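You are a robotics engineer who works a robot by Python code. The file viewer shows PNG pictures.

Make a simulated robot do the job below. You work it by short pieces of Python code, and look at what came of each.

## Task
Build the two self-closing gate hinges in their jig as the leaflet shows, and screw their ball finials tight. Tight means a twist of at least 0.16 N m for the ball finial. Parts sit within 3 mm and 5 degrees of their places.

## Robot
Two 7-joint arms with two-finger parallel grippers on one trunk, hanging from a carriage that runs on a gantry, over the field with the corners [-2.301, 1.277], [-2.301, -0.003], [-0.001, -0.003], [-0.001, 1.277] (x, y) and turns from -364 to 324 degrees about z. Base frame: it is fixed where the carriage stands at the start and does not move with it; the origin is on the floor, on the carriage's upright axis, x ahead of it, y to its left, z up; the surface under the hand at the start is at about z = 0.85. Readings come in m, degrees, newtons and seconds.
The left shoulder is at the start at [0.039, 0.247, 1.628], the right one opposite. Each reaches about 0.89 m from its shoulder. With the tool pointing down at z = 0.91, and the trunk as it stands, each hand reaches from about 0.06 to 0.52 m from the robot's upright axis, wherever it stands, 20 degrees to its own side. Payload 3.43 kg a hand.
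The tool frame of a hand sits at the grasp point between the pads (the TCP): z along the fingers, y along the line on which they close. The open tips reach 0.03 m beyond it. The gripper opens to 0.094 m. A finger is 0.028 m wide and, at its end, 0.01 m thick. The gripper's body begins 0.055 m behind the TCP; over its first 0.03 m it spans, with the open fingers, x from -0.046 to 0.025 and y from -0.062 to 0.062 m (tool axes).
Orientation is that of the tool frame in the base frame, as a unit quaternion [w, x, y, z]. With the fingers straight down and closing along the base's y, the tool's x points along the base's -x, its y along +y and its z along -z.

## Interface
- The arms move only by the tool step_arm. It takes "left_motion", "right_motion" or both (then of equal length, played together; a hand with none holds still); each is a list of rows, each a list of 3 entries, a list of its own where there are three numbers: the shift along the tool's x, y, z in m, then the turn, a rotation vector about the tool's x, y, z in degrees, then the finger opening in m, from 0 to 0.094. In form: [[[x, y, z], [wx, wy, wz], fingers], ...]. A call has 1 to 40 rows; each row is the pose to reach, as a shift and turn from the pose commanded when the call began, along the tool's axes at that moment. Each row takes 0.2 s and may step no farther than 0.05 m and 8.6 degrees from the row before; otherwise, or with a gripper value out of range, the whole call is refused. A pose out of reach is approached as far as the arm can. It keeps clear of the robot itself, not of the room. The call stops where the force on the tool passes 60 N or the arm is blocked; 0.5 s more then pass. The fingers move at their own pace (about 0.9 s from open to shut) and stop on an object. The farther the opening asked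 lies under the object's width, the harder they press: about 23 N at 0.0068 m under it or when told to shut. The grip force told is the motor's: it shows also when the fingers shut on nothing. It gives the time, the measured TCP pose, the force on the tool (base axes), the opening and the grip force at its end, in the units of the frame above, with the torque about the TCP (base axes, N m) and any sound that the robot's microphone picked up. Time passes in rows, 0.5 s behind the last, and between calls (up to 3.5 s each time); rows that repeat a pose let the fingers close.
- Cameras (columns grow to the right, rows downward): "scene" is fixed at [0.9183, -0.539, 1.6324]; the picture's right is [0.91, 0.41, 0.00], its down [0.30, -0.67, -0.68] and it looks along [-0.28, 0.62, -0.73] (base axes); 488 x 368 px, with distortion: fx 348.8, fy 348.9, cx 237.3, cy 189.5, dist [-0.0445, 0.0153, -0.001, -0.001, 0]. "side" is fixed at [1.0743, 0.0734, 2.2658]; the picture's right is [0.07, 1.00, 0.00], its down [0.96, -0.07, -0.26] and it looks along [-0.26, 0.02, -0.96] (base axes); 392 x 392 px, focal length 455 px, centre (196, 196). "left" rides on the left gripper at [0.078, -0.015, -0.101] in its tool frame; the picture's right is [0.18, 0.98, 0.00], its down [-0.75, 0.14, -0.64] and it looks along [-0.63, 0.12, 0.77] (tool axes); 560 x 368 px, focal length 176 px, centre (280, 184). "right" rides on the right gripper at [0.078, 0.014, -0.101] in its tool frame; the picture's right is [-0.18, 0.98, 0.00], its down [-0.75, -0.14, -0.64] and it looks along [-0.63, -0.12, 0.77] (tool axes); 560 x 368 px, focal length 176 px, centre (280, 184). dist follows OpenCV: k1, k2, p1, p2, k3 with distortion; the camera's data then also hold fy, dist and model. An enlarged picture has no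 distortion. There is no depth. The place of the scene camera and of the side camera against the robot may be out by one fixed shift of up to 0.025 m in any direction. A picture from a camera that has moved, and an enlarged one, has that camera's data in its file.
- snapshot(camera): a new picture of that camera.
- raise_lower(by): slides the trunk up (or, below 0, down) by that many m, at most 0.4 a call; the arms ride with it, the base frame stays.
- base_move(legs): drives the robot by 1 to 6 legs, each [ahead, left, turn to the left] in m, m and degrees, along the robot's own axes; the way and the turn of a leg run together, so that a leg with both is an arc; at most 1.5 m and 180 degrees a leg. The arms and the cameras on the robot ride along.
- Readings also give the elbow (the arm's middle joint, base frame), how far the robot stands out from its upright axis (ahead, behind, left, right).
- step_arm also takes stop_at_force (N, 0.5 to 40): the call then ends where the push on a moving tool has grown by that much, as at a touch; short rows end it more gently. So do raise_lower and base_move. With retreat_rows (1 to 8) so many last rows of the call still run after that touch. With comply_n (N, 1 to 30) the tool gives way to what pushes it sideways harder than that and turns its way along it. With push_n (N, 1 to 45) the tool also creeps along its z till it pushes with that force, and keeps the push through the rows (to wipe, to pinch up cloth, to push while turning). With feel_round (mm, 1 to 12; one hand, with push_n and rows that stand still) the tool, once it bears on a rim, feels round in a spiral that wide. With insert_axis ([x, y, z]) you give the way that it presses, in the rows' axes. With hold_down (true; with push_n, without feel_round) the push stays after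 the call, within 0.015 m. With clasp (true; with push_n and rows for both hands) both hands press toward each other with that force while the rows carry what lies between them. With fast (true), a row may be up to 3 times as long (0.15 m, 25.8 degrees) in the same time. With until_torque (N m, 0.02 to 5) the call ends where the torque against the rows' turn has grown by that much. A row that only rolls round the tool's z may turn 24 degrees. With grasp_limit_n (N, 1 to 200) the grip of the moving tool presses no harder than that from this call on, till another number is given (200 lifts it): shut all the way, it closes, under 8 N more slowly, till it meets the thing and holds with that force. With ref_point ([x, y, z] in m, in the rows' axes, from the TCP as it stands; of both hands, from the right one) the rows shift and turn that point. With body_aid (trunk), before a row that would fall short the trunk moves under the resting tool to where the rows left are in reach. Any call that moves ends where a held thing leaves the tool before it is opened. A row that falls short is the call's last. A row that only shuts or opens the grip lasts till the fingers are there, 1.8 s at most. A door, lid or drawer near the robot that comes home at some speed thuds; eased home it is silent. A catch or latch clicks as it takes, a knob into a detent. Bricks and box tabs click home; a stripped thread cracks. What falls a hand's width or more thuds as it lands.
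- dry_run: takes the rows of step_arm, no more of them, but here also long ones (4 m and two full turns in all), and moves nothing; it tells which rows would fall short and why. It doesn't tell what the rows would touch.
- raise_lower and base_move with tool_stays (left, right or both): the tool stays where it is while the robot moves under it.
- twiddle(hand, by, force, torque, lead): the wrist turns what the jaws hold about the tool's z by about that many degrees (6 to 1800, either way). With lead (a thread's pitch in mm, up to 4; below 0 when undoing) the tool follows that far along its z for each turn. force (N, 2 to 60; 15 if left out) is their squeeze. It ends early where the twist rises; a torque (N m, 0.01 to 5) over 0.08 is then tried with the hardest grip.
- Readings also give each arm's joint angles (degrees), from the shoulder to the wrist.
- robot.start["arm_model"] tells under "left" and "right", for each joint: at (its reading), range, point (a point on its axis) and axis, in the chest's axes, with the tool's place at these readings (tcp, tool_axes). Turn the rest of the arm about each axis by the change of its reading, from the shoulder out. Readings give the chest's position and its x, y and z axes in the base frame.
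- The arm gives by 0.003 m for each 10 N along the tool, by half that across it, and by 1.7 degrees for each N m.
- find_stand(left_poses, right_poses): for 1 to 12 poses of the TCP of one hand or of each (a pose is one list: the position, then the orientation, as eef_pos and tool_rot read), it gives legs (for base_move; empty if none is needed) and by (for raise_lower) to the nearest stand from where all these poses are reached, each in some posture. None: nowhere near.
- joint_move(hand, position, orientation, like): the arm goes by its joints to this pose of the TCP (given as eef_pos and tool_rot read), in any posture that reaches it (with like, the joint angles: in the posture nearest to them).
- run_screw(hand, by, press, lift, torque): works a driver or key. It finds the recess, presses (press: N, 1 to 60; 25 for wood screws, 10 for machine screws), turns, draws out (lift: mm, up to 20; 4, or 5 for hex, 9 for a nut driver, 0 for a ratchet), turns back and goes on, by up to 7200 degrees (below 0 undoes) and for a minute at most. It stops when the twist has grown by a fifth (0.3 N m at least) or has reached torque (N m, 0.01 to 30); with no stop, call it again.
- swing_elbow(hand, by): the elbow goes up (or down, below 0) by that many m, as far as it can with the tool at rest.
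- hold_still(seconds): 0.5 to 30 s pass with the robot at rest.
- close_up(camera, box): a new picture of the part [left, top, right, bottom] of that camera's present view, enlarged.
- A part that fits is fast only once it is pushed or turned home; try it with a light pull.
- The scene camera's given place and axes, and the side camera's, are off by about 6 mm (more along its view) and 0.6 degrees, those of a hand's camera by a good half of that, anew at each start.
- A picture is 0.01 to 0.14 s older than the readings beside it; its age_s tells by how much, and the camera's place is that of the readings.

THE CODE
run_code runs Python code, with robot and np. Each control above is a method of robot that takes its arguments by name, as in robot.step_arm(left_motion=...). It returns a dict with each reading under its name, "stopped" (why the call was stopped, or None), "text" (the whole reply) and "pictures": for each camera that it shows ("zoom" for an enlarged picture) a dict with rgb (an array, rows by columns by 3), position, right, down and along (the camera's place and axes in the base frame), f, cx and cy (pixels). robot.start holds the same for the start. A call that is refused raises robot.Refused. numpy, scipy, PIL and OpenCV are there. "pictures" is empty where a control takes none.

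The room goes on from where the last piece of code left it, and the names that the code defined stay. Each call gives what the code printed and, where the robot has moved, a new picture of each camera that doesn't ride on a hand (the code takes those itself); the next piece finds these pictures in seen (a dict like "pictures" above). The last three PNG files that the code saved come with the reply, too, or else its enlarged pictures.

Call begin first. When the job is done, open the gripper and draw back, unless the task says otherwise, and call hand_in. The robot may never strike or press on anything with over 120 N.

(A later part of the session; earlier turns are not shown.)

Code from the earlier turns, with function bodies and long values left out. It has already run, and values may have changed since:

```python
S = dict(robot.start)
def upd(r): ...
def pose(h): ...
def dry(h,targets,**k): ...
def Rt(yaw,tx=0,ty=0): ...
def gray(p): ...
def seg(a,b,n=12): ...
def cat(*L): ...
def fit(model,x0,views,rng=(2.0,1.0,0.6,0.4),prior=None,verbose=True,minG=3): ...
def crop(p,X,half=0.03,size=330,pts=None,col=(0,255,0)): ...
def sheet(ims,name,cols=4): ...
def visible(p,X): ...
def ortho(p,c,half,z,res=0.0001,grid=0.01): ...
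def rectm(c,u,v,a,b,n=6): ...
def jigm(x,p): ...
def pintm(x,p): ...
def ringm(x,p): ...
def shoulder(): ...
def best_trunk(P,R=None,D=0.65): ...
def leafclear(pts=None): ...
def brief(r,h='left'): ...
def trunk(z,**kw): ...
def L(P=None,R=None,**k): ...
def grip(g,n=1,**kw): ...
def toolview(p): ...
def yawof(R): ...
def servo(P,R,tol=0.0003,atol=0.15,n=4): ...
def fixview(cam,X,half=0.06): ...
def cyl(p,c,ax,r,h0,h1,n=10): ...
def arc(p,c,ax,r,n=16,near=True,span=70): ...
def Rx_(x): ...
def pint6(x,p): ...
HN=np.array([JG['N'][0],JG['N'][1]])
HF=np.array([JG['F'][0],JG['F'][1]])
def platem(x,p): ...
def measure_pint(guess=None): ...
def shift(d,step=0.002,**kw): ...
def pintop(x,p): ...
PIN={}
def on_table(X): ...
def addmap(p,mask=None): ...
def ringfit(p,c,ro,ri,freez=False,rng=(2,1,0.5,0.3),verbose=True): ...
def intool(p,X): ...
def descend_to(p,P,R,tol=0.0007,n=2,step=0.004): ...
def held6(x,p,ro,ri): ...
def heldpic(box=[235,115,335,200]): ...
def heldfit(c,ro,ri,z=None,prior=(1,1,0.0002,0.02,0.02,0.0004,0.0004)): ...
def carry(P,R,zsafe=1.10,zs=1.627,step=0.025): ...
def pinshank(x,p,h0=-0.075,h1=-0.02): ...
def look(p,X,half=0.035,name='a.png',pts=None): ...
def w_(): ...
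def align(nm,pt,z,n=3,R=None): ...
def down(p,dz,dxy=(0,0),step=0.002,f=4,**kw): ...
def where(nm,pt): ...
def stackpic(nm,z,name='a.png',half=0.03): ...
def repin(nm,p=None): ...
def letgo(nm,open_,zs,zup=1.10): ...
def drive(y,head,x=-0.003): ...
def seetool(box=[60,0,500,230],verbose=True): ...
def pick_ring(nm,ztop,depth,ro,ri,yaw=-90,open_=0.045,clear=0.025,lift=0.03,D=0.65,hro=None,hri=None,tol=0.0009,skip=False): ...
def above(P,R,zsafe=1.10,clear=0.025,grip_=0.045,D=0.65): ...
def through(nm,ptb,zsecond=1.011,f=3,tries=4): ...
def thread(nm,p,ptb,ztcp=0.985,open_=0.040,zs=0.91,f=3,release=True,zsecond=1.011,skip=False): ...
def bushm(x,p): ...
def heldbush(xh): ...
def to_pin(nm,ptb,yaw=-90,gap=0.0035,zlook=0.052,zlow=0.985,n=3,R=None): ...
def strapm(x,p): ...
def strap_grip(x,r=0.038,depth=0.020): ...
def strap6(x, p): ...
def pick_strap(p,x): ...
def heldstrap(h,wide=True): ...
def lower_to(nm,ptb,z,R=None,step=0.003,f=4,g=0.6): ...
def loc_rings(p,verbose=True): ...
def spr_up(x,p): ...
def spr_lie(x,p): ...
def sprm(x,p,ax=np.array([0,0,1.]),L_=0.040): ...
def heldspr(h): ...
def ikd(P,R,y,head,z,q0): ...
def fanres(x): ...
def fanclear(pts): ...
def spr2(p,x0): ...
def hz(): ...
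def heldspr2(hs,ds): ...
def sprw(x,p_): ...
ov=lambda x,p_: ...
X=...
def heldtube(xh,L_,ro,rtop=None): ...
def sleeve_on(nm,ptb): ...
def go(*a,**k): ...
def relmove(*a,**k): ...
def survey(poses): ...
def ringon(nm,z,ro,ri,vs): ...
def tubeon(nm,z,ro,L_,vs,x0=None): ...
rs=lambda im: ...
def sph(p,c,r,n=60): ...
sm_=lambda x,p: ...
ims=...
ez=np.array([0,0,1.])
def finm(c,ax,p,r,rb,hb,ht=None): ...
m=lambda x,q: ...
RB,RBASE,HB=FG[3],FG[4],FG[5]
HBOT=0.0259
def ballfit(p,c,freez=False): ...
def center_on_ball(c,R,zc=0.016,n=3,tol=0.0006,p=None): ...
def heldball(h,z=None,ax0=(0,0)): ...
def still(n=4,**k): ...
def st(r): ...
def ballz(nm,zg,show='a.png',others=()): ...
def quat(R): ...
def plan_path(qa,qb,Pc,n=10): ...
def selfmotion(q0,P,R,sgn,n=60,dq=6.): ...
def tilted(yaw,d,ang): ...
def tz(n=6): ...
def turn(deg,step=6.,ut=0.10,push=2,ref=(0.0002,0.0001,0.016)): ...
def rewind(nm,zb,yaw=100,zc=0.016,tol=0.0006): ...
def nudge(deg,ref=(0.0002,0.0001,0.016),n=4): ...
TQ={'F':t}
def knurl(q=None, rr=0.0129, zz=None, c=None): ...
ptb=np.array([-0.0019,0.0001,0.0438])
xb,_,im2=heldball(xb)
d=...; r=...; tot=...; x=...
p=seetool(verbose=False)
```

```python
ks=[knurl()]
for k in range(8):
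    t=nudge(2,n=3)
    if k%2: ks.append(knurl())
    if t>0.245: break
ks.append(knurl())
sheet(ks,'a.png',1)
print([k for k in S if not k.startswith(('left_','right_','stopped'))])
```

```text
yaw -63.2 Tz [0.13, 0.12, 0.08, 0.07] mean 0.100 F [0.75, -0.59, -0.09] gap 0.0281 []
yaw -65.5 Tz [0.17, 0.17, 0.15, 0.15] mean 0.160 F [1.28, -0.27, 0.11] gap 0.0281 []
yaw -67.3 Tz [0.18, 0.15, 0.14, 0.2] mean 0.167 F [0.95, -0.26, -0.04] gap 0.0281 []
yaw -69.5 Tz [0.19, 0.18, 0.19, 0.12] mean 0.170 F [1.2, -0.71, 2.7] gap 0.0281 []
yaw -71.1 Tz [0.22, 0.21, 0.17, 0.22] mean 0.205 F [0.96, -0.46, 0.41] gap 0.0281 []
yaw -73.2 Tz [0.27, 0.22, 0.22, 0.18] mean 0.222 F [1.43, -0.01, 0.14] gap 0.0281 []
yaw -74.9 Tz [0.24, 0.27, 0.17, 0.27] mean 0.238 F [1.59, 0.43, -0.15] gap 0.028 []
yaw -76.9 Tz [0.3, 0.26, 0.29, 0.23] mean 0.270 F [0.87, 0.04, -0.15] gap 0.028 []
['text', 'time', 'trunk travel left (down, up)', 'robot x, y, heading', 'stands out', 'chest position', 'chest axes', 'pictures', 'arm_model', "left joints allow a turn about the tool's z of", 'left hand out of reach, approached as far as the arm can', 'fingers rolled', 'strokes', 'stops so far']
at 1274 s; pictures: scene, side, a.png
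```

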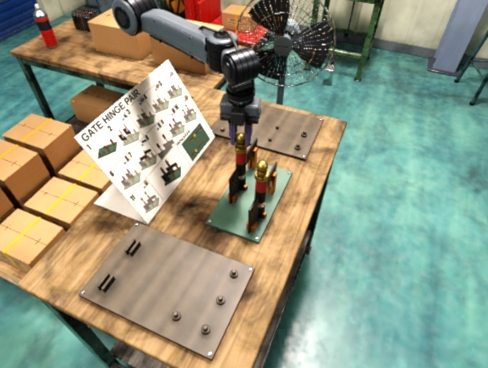

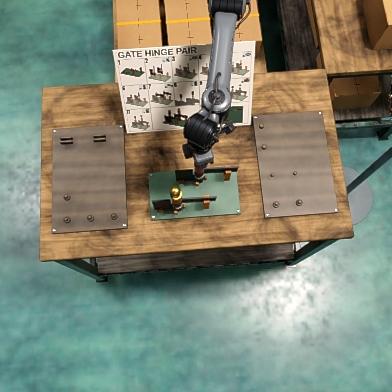

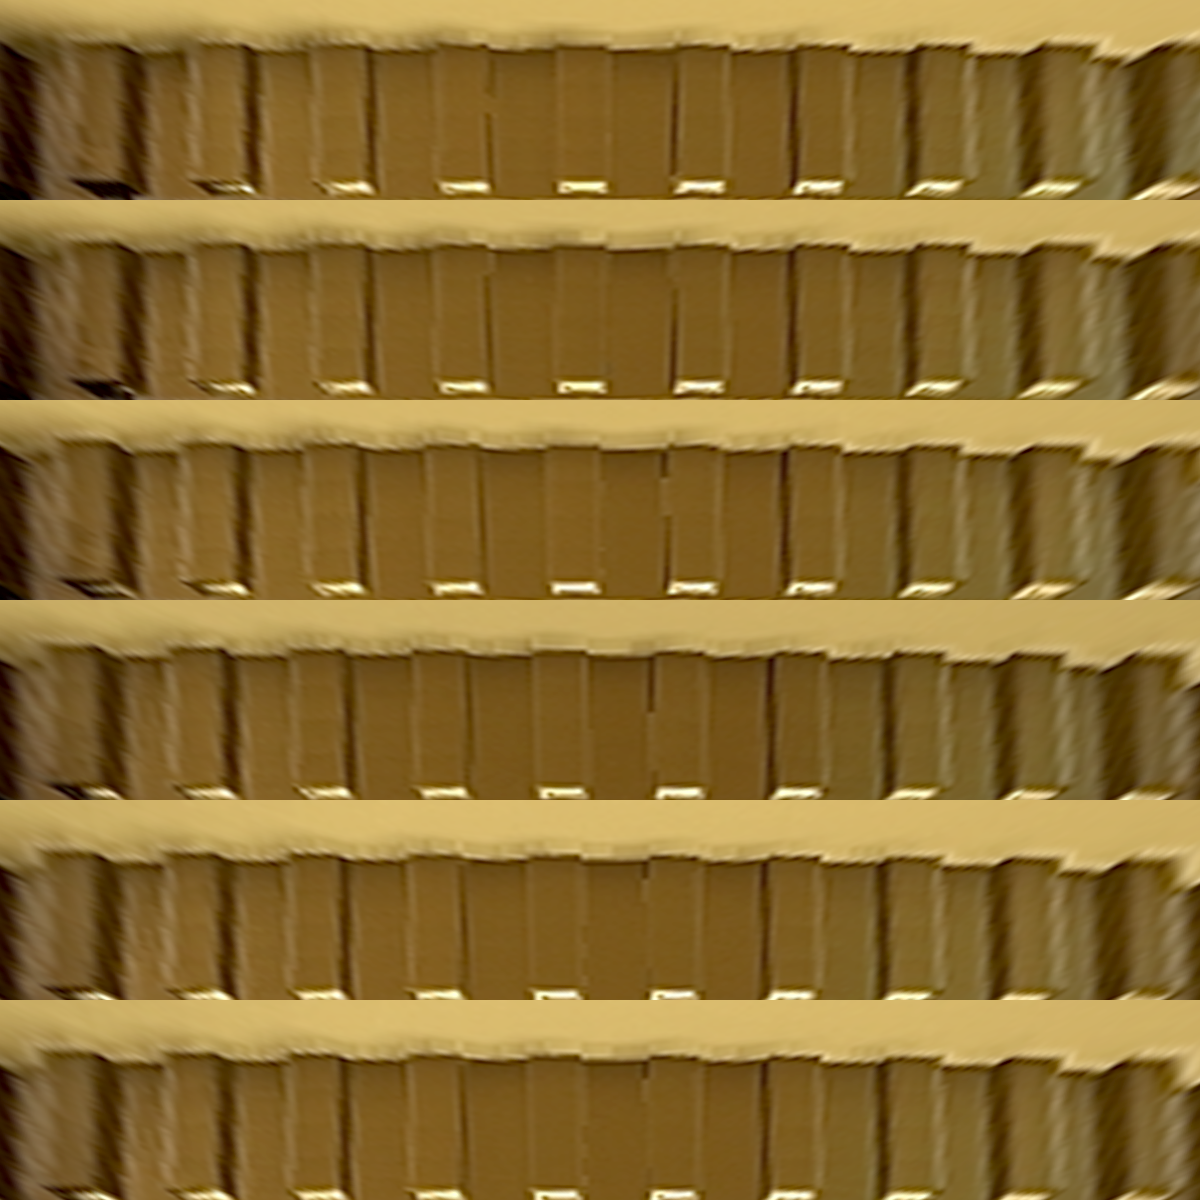

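```python
TQ['N']=t
grip(0.05,3)
p=seetool(verbose=False)
r=down(p,-0.075,step=0.015,f=4)
FV=survey([([0.64,0.10,1.14],Rt(-60)),([0.73,0.09,1.14],Rt(0)),([0.69,0.06,1.14],Rt(90))])
L([0.68,0.30,1.16],Rt(0),step=0.025,astep=6,hold=1)
ims=[]
for nm,H in (('N',HN),('F',HF)):
    X=np.array([*PIN[nm][:2],1.022+HBOT])
    vv=[q for q in FV if visible(q,X)]+[fixview('scene',X),fixview('side',X)]
    m=lambda x,q:sph(q,x[:3],RB)
    x=fit(m,X,vv,rng=(2,1.2,0.7,0.4),verbose=False);print(nm,'ball from jig axis',((x[:2]-H)*1000).round(2),'base z',round((x[2]-HBOT)*1000,2))
    X=np.array([*PIN[nm][:2],0.965])
    ims.append(crop(fixview('scene',X,0.11),X,0.11,900))
sheet(ims,'a.png')
X=np.array([0.67,0.09,0.93]);sheet([crop(fixview('side',X,0.17),X,0.17,1000)],'b.png')
```

```text
p [ 623.5  127.3 1063.9] tilt [0.23 0.11] yaw -77.4 F [0.2, -0.4, 0.0] T [0.0, 0.02, 0.02] gap 0.0496 0.1 ch 1.627 clr 0.182 J [0, 1, 63, 88, -24, -89, -43] 
   > left_mean force: [0.15, 0.17, -0.06]
   > left joints allow a turn about the tool's z of: [250.0, -360.0]
   > stops so far: 1
p [ 623.   128.6 1137.7] tilt [0.32 0.04] yaw -77.4 F [-0.9, -0.2, 0.5] T [0.01, 0.0, 0.02] gap 0.0496 0.1 ch 1.627 clr 0.185 J [5, -1, 68, 100, -25, -102, -47] 
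   > left joints allow a turn about the tool's z of: [160.0, -30.0]
   > stops so far: 1
p [ 678.1  292.4 1159.7] tilt [0.11 0.  ] yaw 2.7 F [0.4, -0.1, 0.0] T [0.04, 0.02, -0.02] gap 0.0936 0.0 ch 1.627 clr 0.211 J [10, 11, 98, 91, -47, -106, 25] 
   > left hand out of reach, approached as far as the arm can: row 15 (row 15: the arm would meet the robot's body; short by 0.008 m and 3.0 degrees)
   > left joints allow a turn about the tool's z of: [0.0, -230.0]
   > stops so far: 1
Traceback (most recent call last):
  File "code151", line 7, in <module>
    L([0.68,0.30,1.16],Rt(0),step=0.025,astep=6,hold=1)
    ~^^^^^^^^^^^^^^^^^^^^^^^^^^^^^^^^^^^^^^^^^^^^^^^^^^
  File "code21", line 30, in L
    return go('left',p0 if P is None else P,R0 if R is None else R,**k)
  File "code90", line 4, in go
    assert 'out of reach' not in r['text'],r['text']
           ^^^^^^^^^^^^^^^^^^^^^^^^^^^^^^^
AssertionError: time: 1289.4
left_eef_pos: [0.6781, 0.2924, 1.1597]
left_tool_rot: [0.001, -0.024, 1.0, 0.0]
left_contact_force: [0.4, -0.1, 0.0]
left_torque: [0.04, 0.02, -0.02]
left_finger_gap: 0.0936
left_finger_force: 0.0
left_joint angles: [10.2, 11.2, 97.5, 91.3, -47.0, -105.8, 25.3]
left_elbow: [0.3496, 0.2019, 1.3028]
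left hand out of reach, approached as far as the arm can: row 15 (row 15: the arm would meet the robot's body; short by 0.008 m and 3.0 degrees)
right_eef_pos: [-0.1203, -0.3004, 1.1468]
right_tool_rot: [0.0, 0.602, 0.798, 0.0]
right_contact_force: [-0.7, -0.6, -0.5]
right_torque: [-0.01, -0.01, 0.0]
right_finger_gap: 0.094
right_finger_force: 0.0
right_joint angles: [3.3, 0.1, 0.1, 99.1, 0.7, -102.4, -0.8]
right_elbow: [-0.2177, 0.0436, 1.2877]
left joints allow a turn about the tool's z of: [0.0, -230.0]
trunk travel left (down, up): [-0.779, 0.002]
robot x, y, heading: [-0.0051, 0.1994, -74.3]
stands out: [0.496, 0.094, 0.737, 0.311]
chest position: [-0.004, 0.1988, 1.6272]
chest axes: [[0.2743, -0.9616, 0.0], [0.9616, 0.2743, 0.0001], [0.0, 0.0, 1.0]]
stops so far: 1
at 1289 s; pictures: scene, side, 3626_zoom.png, 3627_zoom.png, 3628_zoom.png
```

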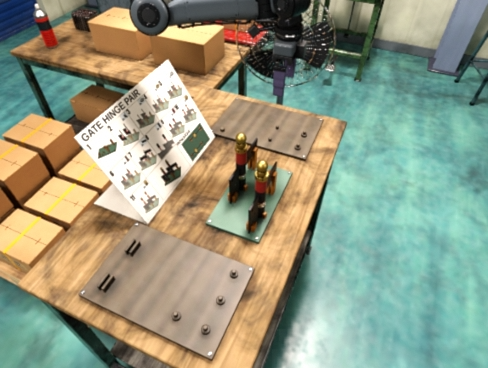

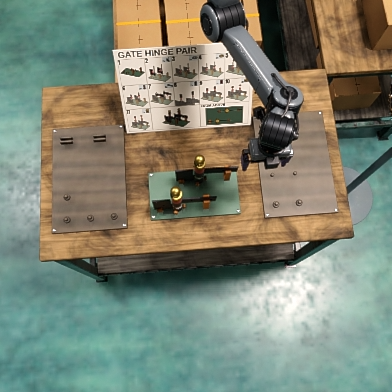

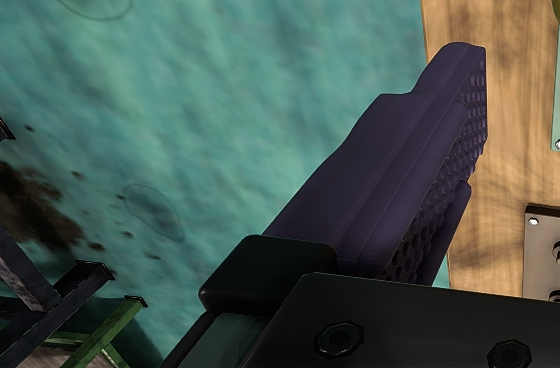

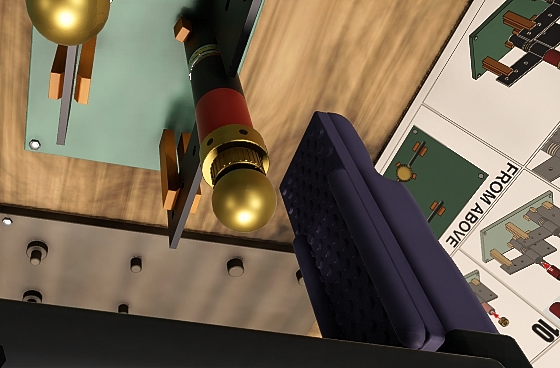

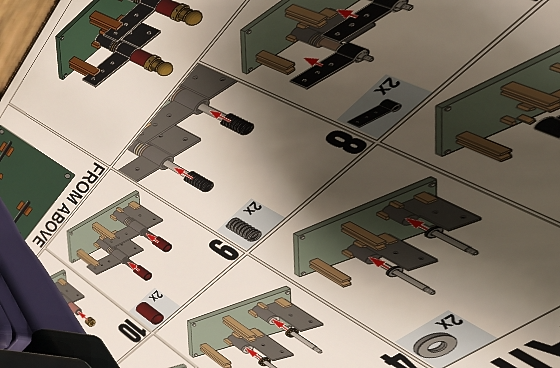

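```python
ims=[];ims2=[]
for nm,H in (('N',HN),('F',HF)):
    X=np.array([*PIN[nm][:2],1.022+HBOT])
    vv=[q for q in FV if visible(q,X)]+[fixview('scene',X),fixview('side',X)]
    m=lambda x,q:sph(q,x[:3],RB)
    x=fit(m,X,vv,rng=(2,1.2,0.7,0.4),verbose=False);print(nm,'ball from jig axis',((x[:2]-H)*1000).round(2),'base z',round((x[2]-HBOT)*1000,2))
    # sleeve: silhouette lines
    X=np.array([*PIN[nm][:2],0.98]);vv=[fixview('scene',X),fixview('side',X)]+[q for q in FV if visible(q,X) and np.linalg.norm((q['position']-X)[:2])>0.09]
    m=lambda x,q:cyl(q,[x[0],x[1],0.966],ez,x[2],0.001,0.022,14)
    x=fit(m,[*PIN[nm][:2],0.0152],vv,rng=(2,1.2,0.7,0.4),prior=[1,1,0.001],verbose=False);print(nm,'sleeve from jig axis',((x[:2]-H)*1000).round(2),'r',round(x[2]*1000,2),len(vv))
    X=np.array([*PIN[nm][:2],0.965])
    ims.append(crop(fixview('scene',X,0.11),X,0.11,900))
sheet(ims,'a.png')
X=np.array([0.67,0.09,0.93]);sheet([crop(fixview('side',X,0.17),X,0.17,1000)],'b.png')
```

```text
N ball from jig axis [0.26 0.18] base z 1022.23
N sleeve from jig axis [1.23 0.45] r 14.96 3
F ball from jig axis [ 0.21 -0.57] base z 1022.35
F sleeve from jig axis [ 0.99 -0.74] r 15.08 3
at 1289 s; pictures: a.png, b.png
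```

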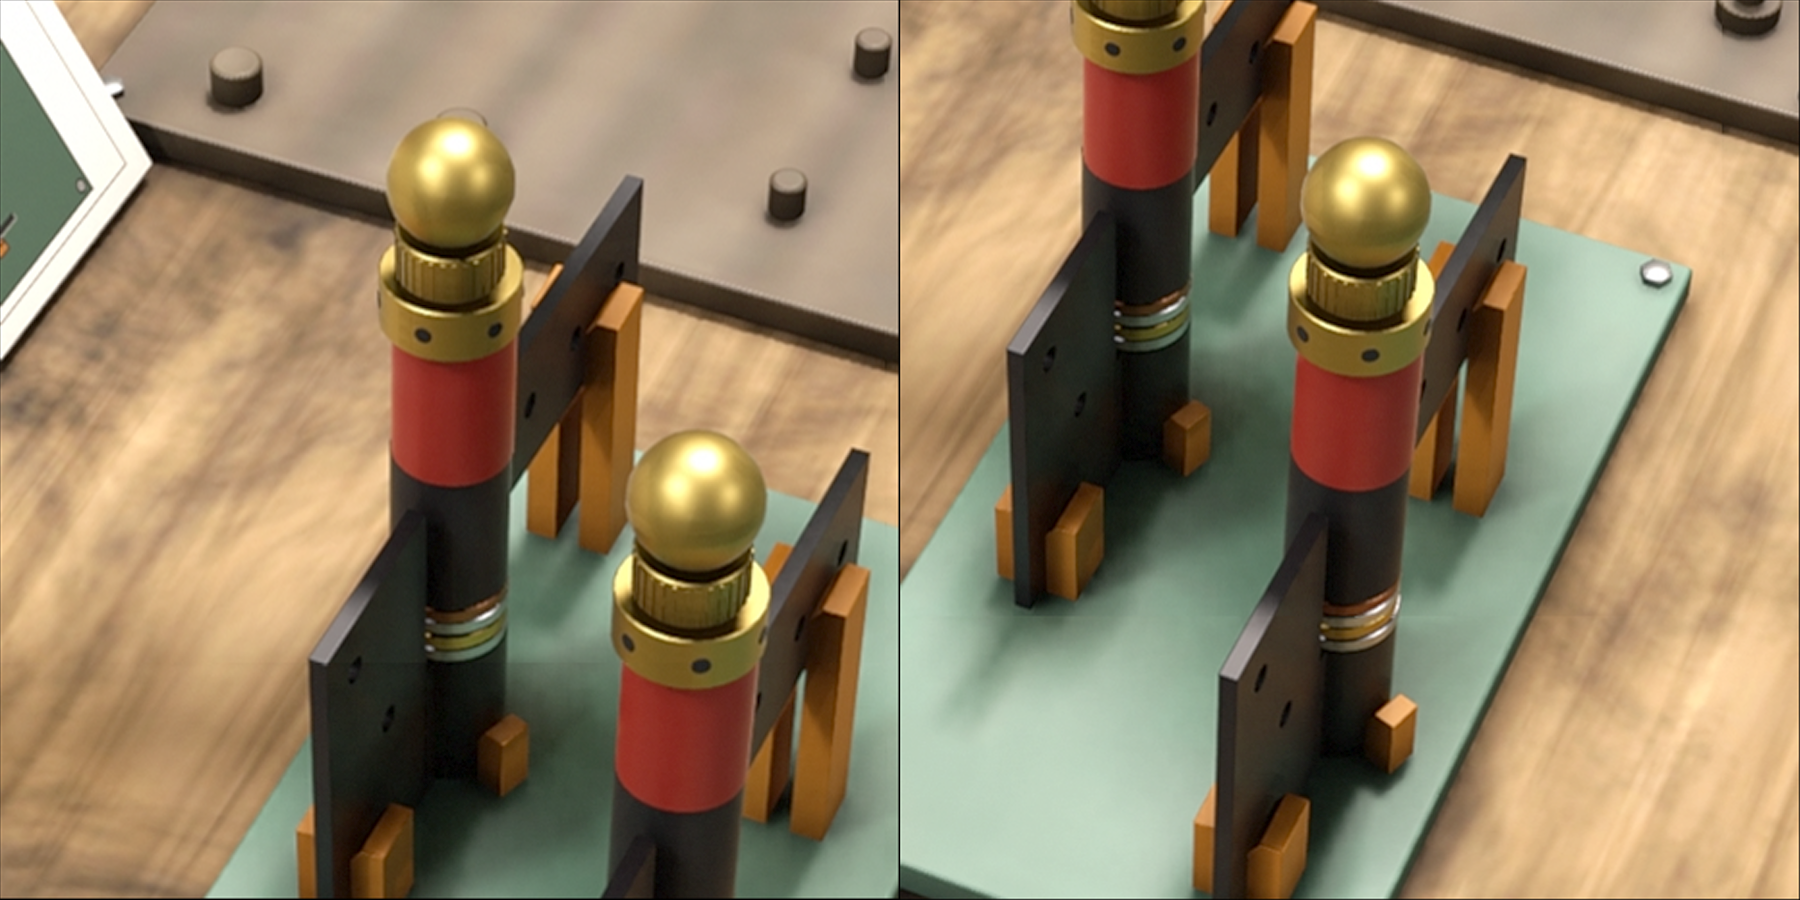

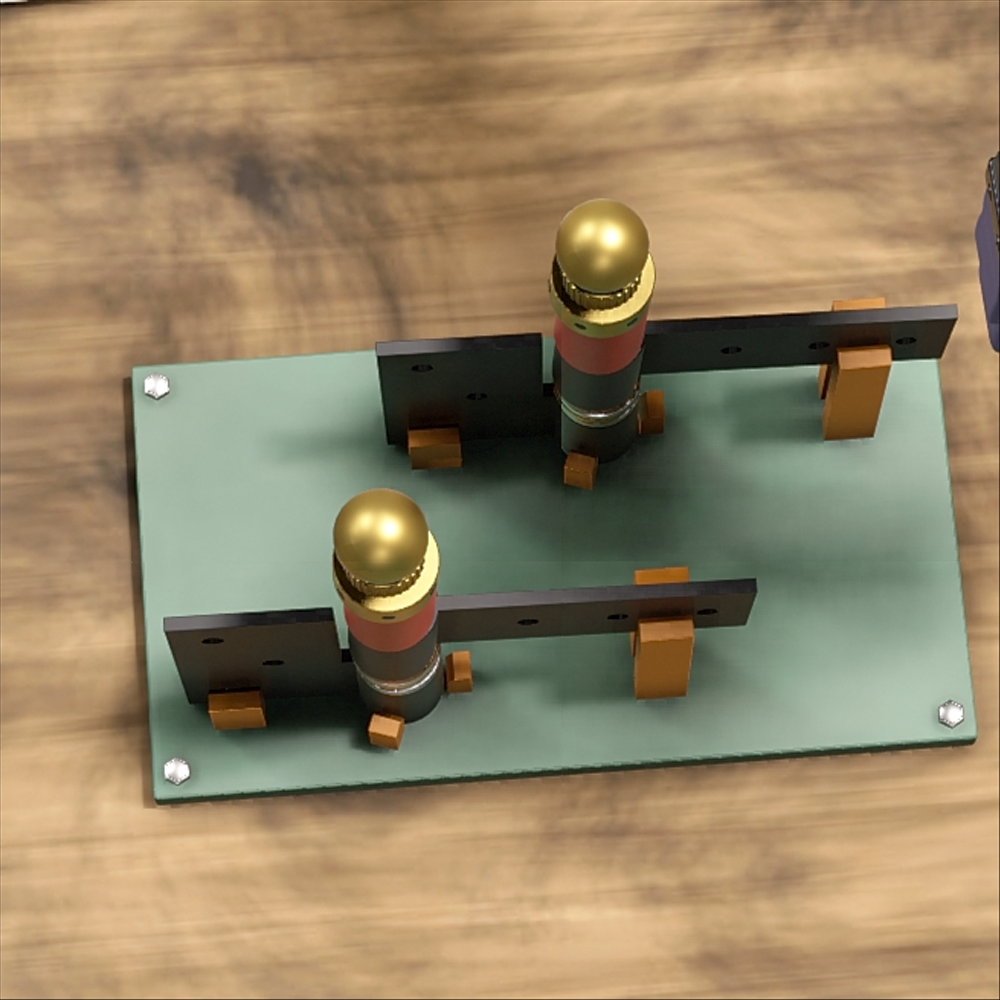

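```python
Pn,Rn=pose('left')
d=dry('left',[([0.70,0.42,1.15],Rt(-30))]);print(d)
if 'every row' in d: L([0.70,0.42,1.15],Rt(-30),grip=0.094,step=0.02,astep=5,hold=1)
r=upd(robot.hold_still(seconds=3));st(r)
X=np.array([0.67,0.09,0.96]);sheet([crop(fixview('scene',X,0.16),X,0.16,800),crop(fixview('side',X,0.16),X,0.16,800)],'a.png')
```

```text
left hand would fall short: row 1, 2, 3, 4, 5 (row 1: the arm would meet the robot's body; short by 0.026 m and 7.0 degrees; another posture of the arm reaches the last pose; with body_aid the robot looks for a place from which the rows are in reach)
p [ 677.9  292.2 1159.5] yaw 3.0 tilt [0.23 0.01] F [-0.05, 0.02, 0.04] T [0.03, -0.01, -0.03] gap 0.0936 0.0 J [10, 11, 97, 91, -47, -106, 25] None
   > stops so far: 1
at 1292 s; pictures: scene, side, a.png
```

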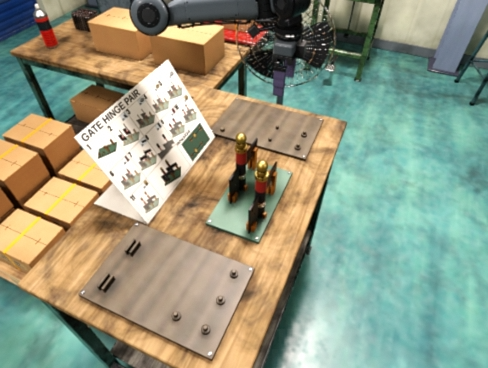

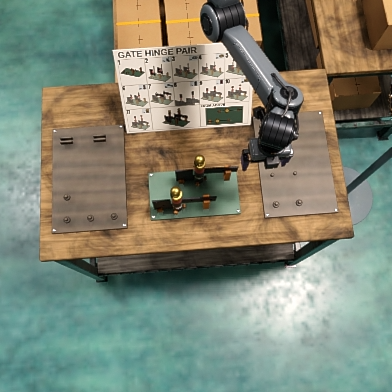

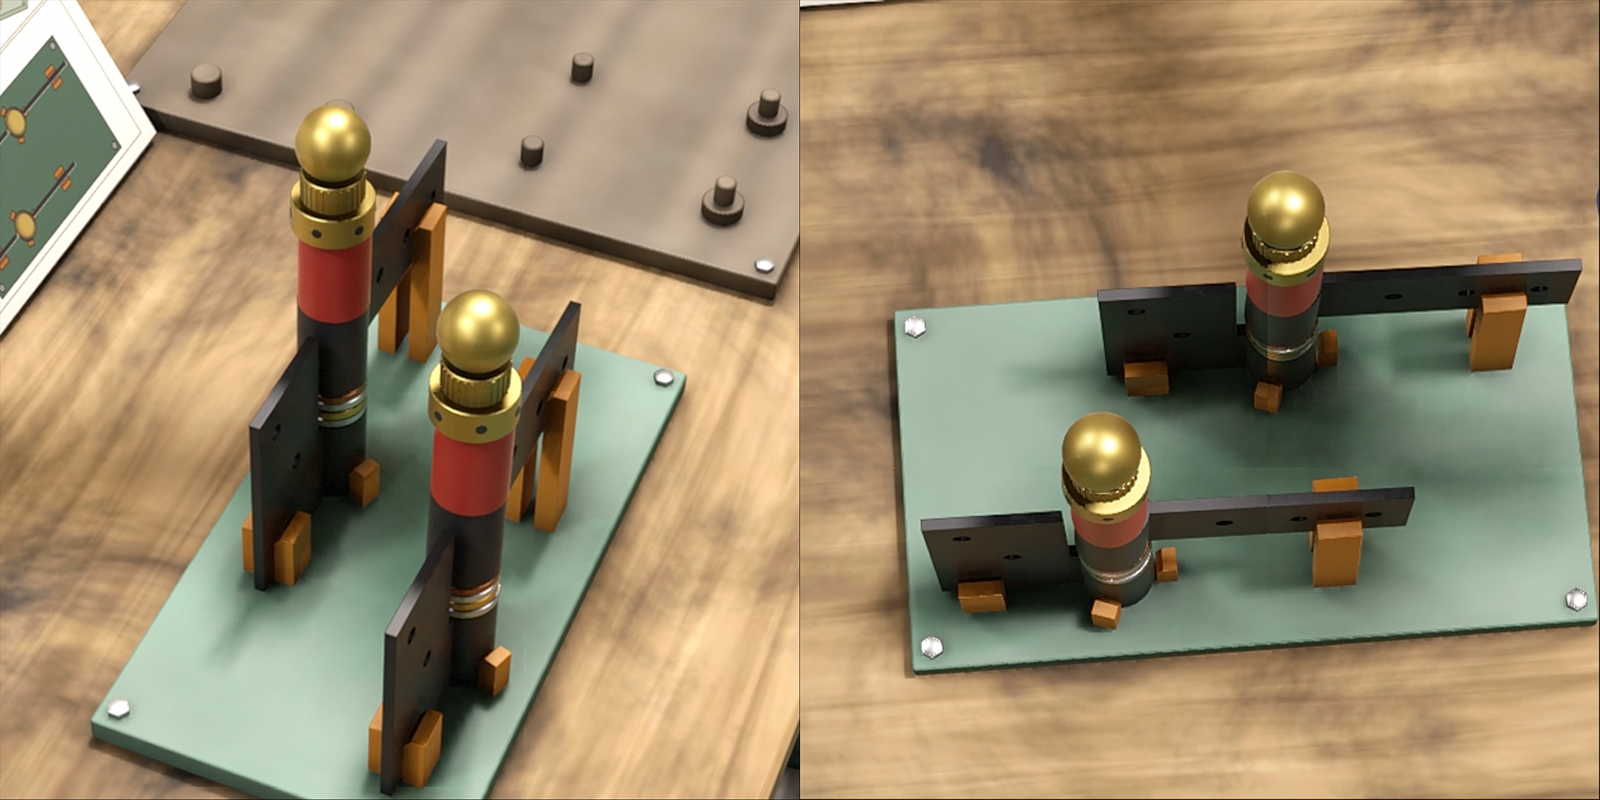

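```python
drive(0.32,-72);print(pose('left')[0],S['left_finger_gap'],leafclear())
```

```text
p [ 679.7  413.1 1158.6] tilt [0.23 0.01] yaw 3.0 F [0.0, -0.7, 0.5] T [-0.02, 0.02, 0.02] gap 0.0936 0.1 ch 1.627 clr 0.212 J [10, 11, 98, 91, -47, -106, 25] 
   > stops so far: 1
[-0.0035, 0.3214, -74.1] right [-0.1182, -0.1803, 1.1479] [-0.2161, 0.1702, 1.2914]
[0.6797 0.4131 1.1586] 0.0936 0.21170622070721012
at 1294 s; pictures: scene, side
```

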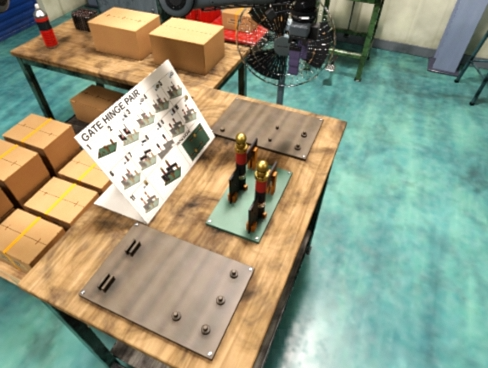

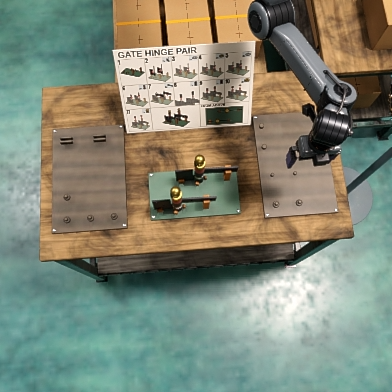

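Request:
hand_in()

```text
Handed in.
```

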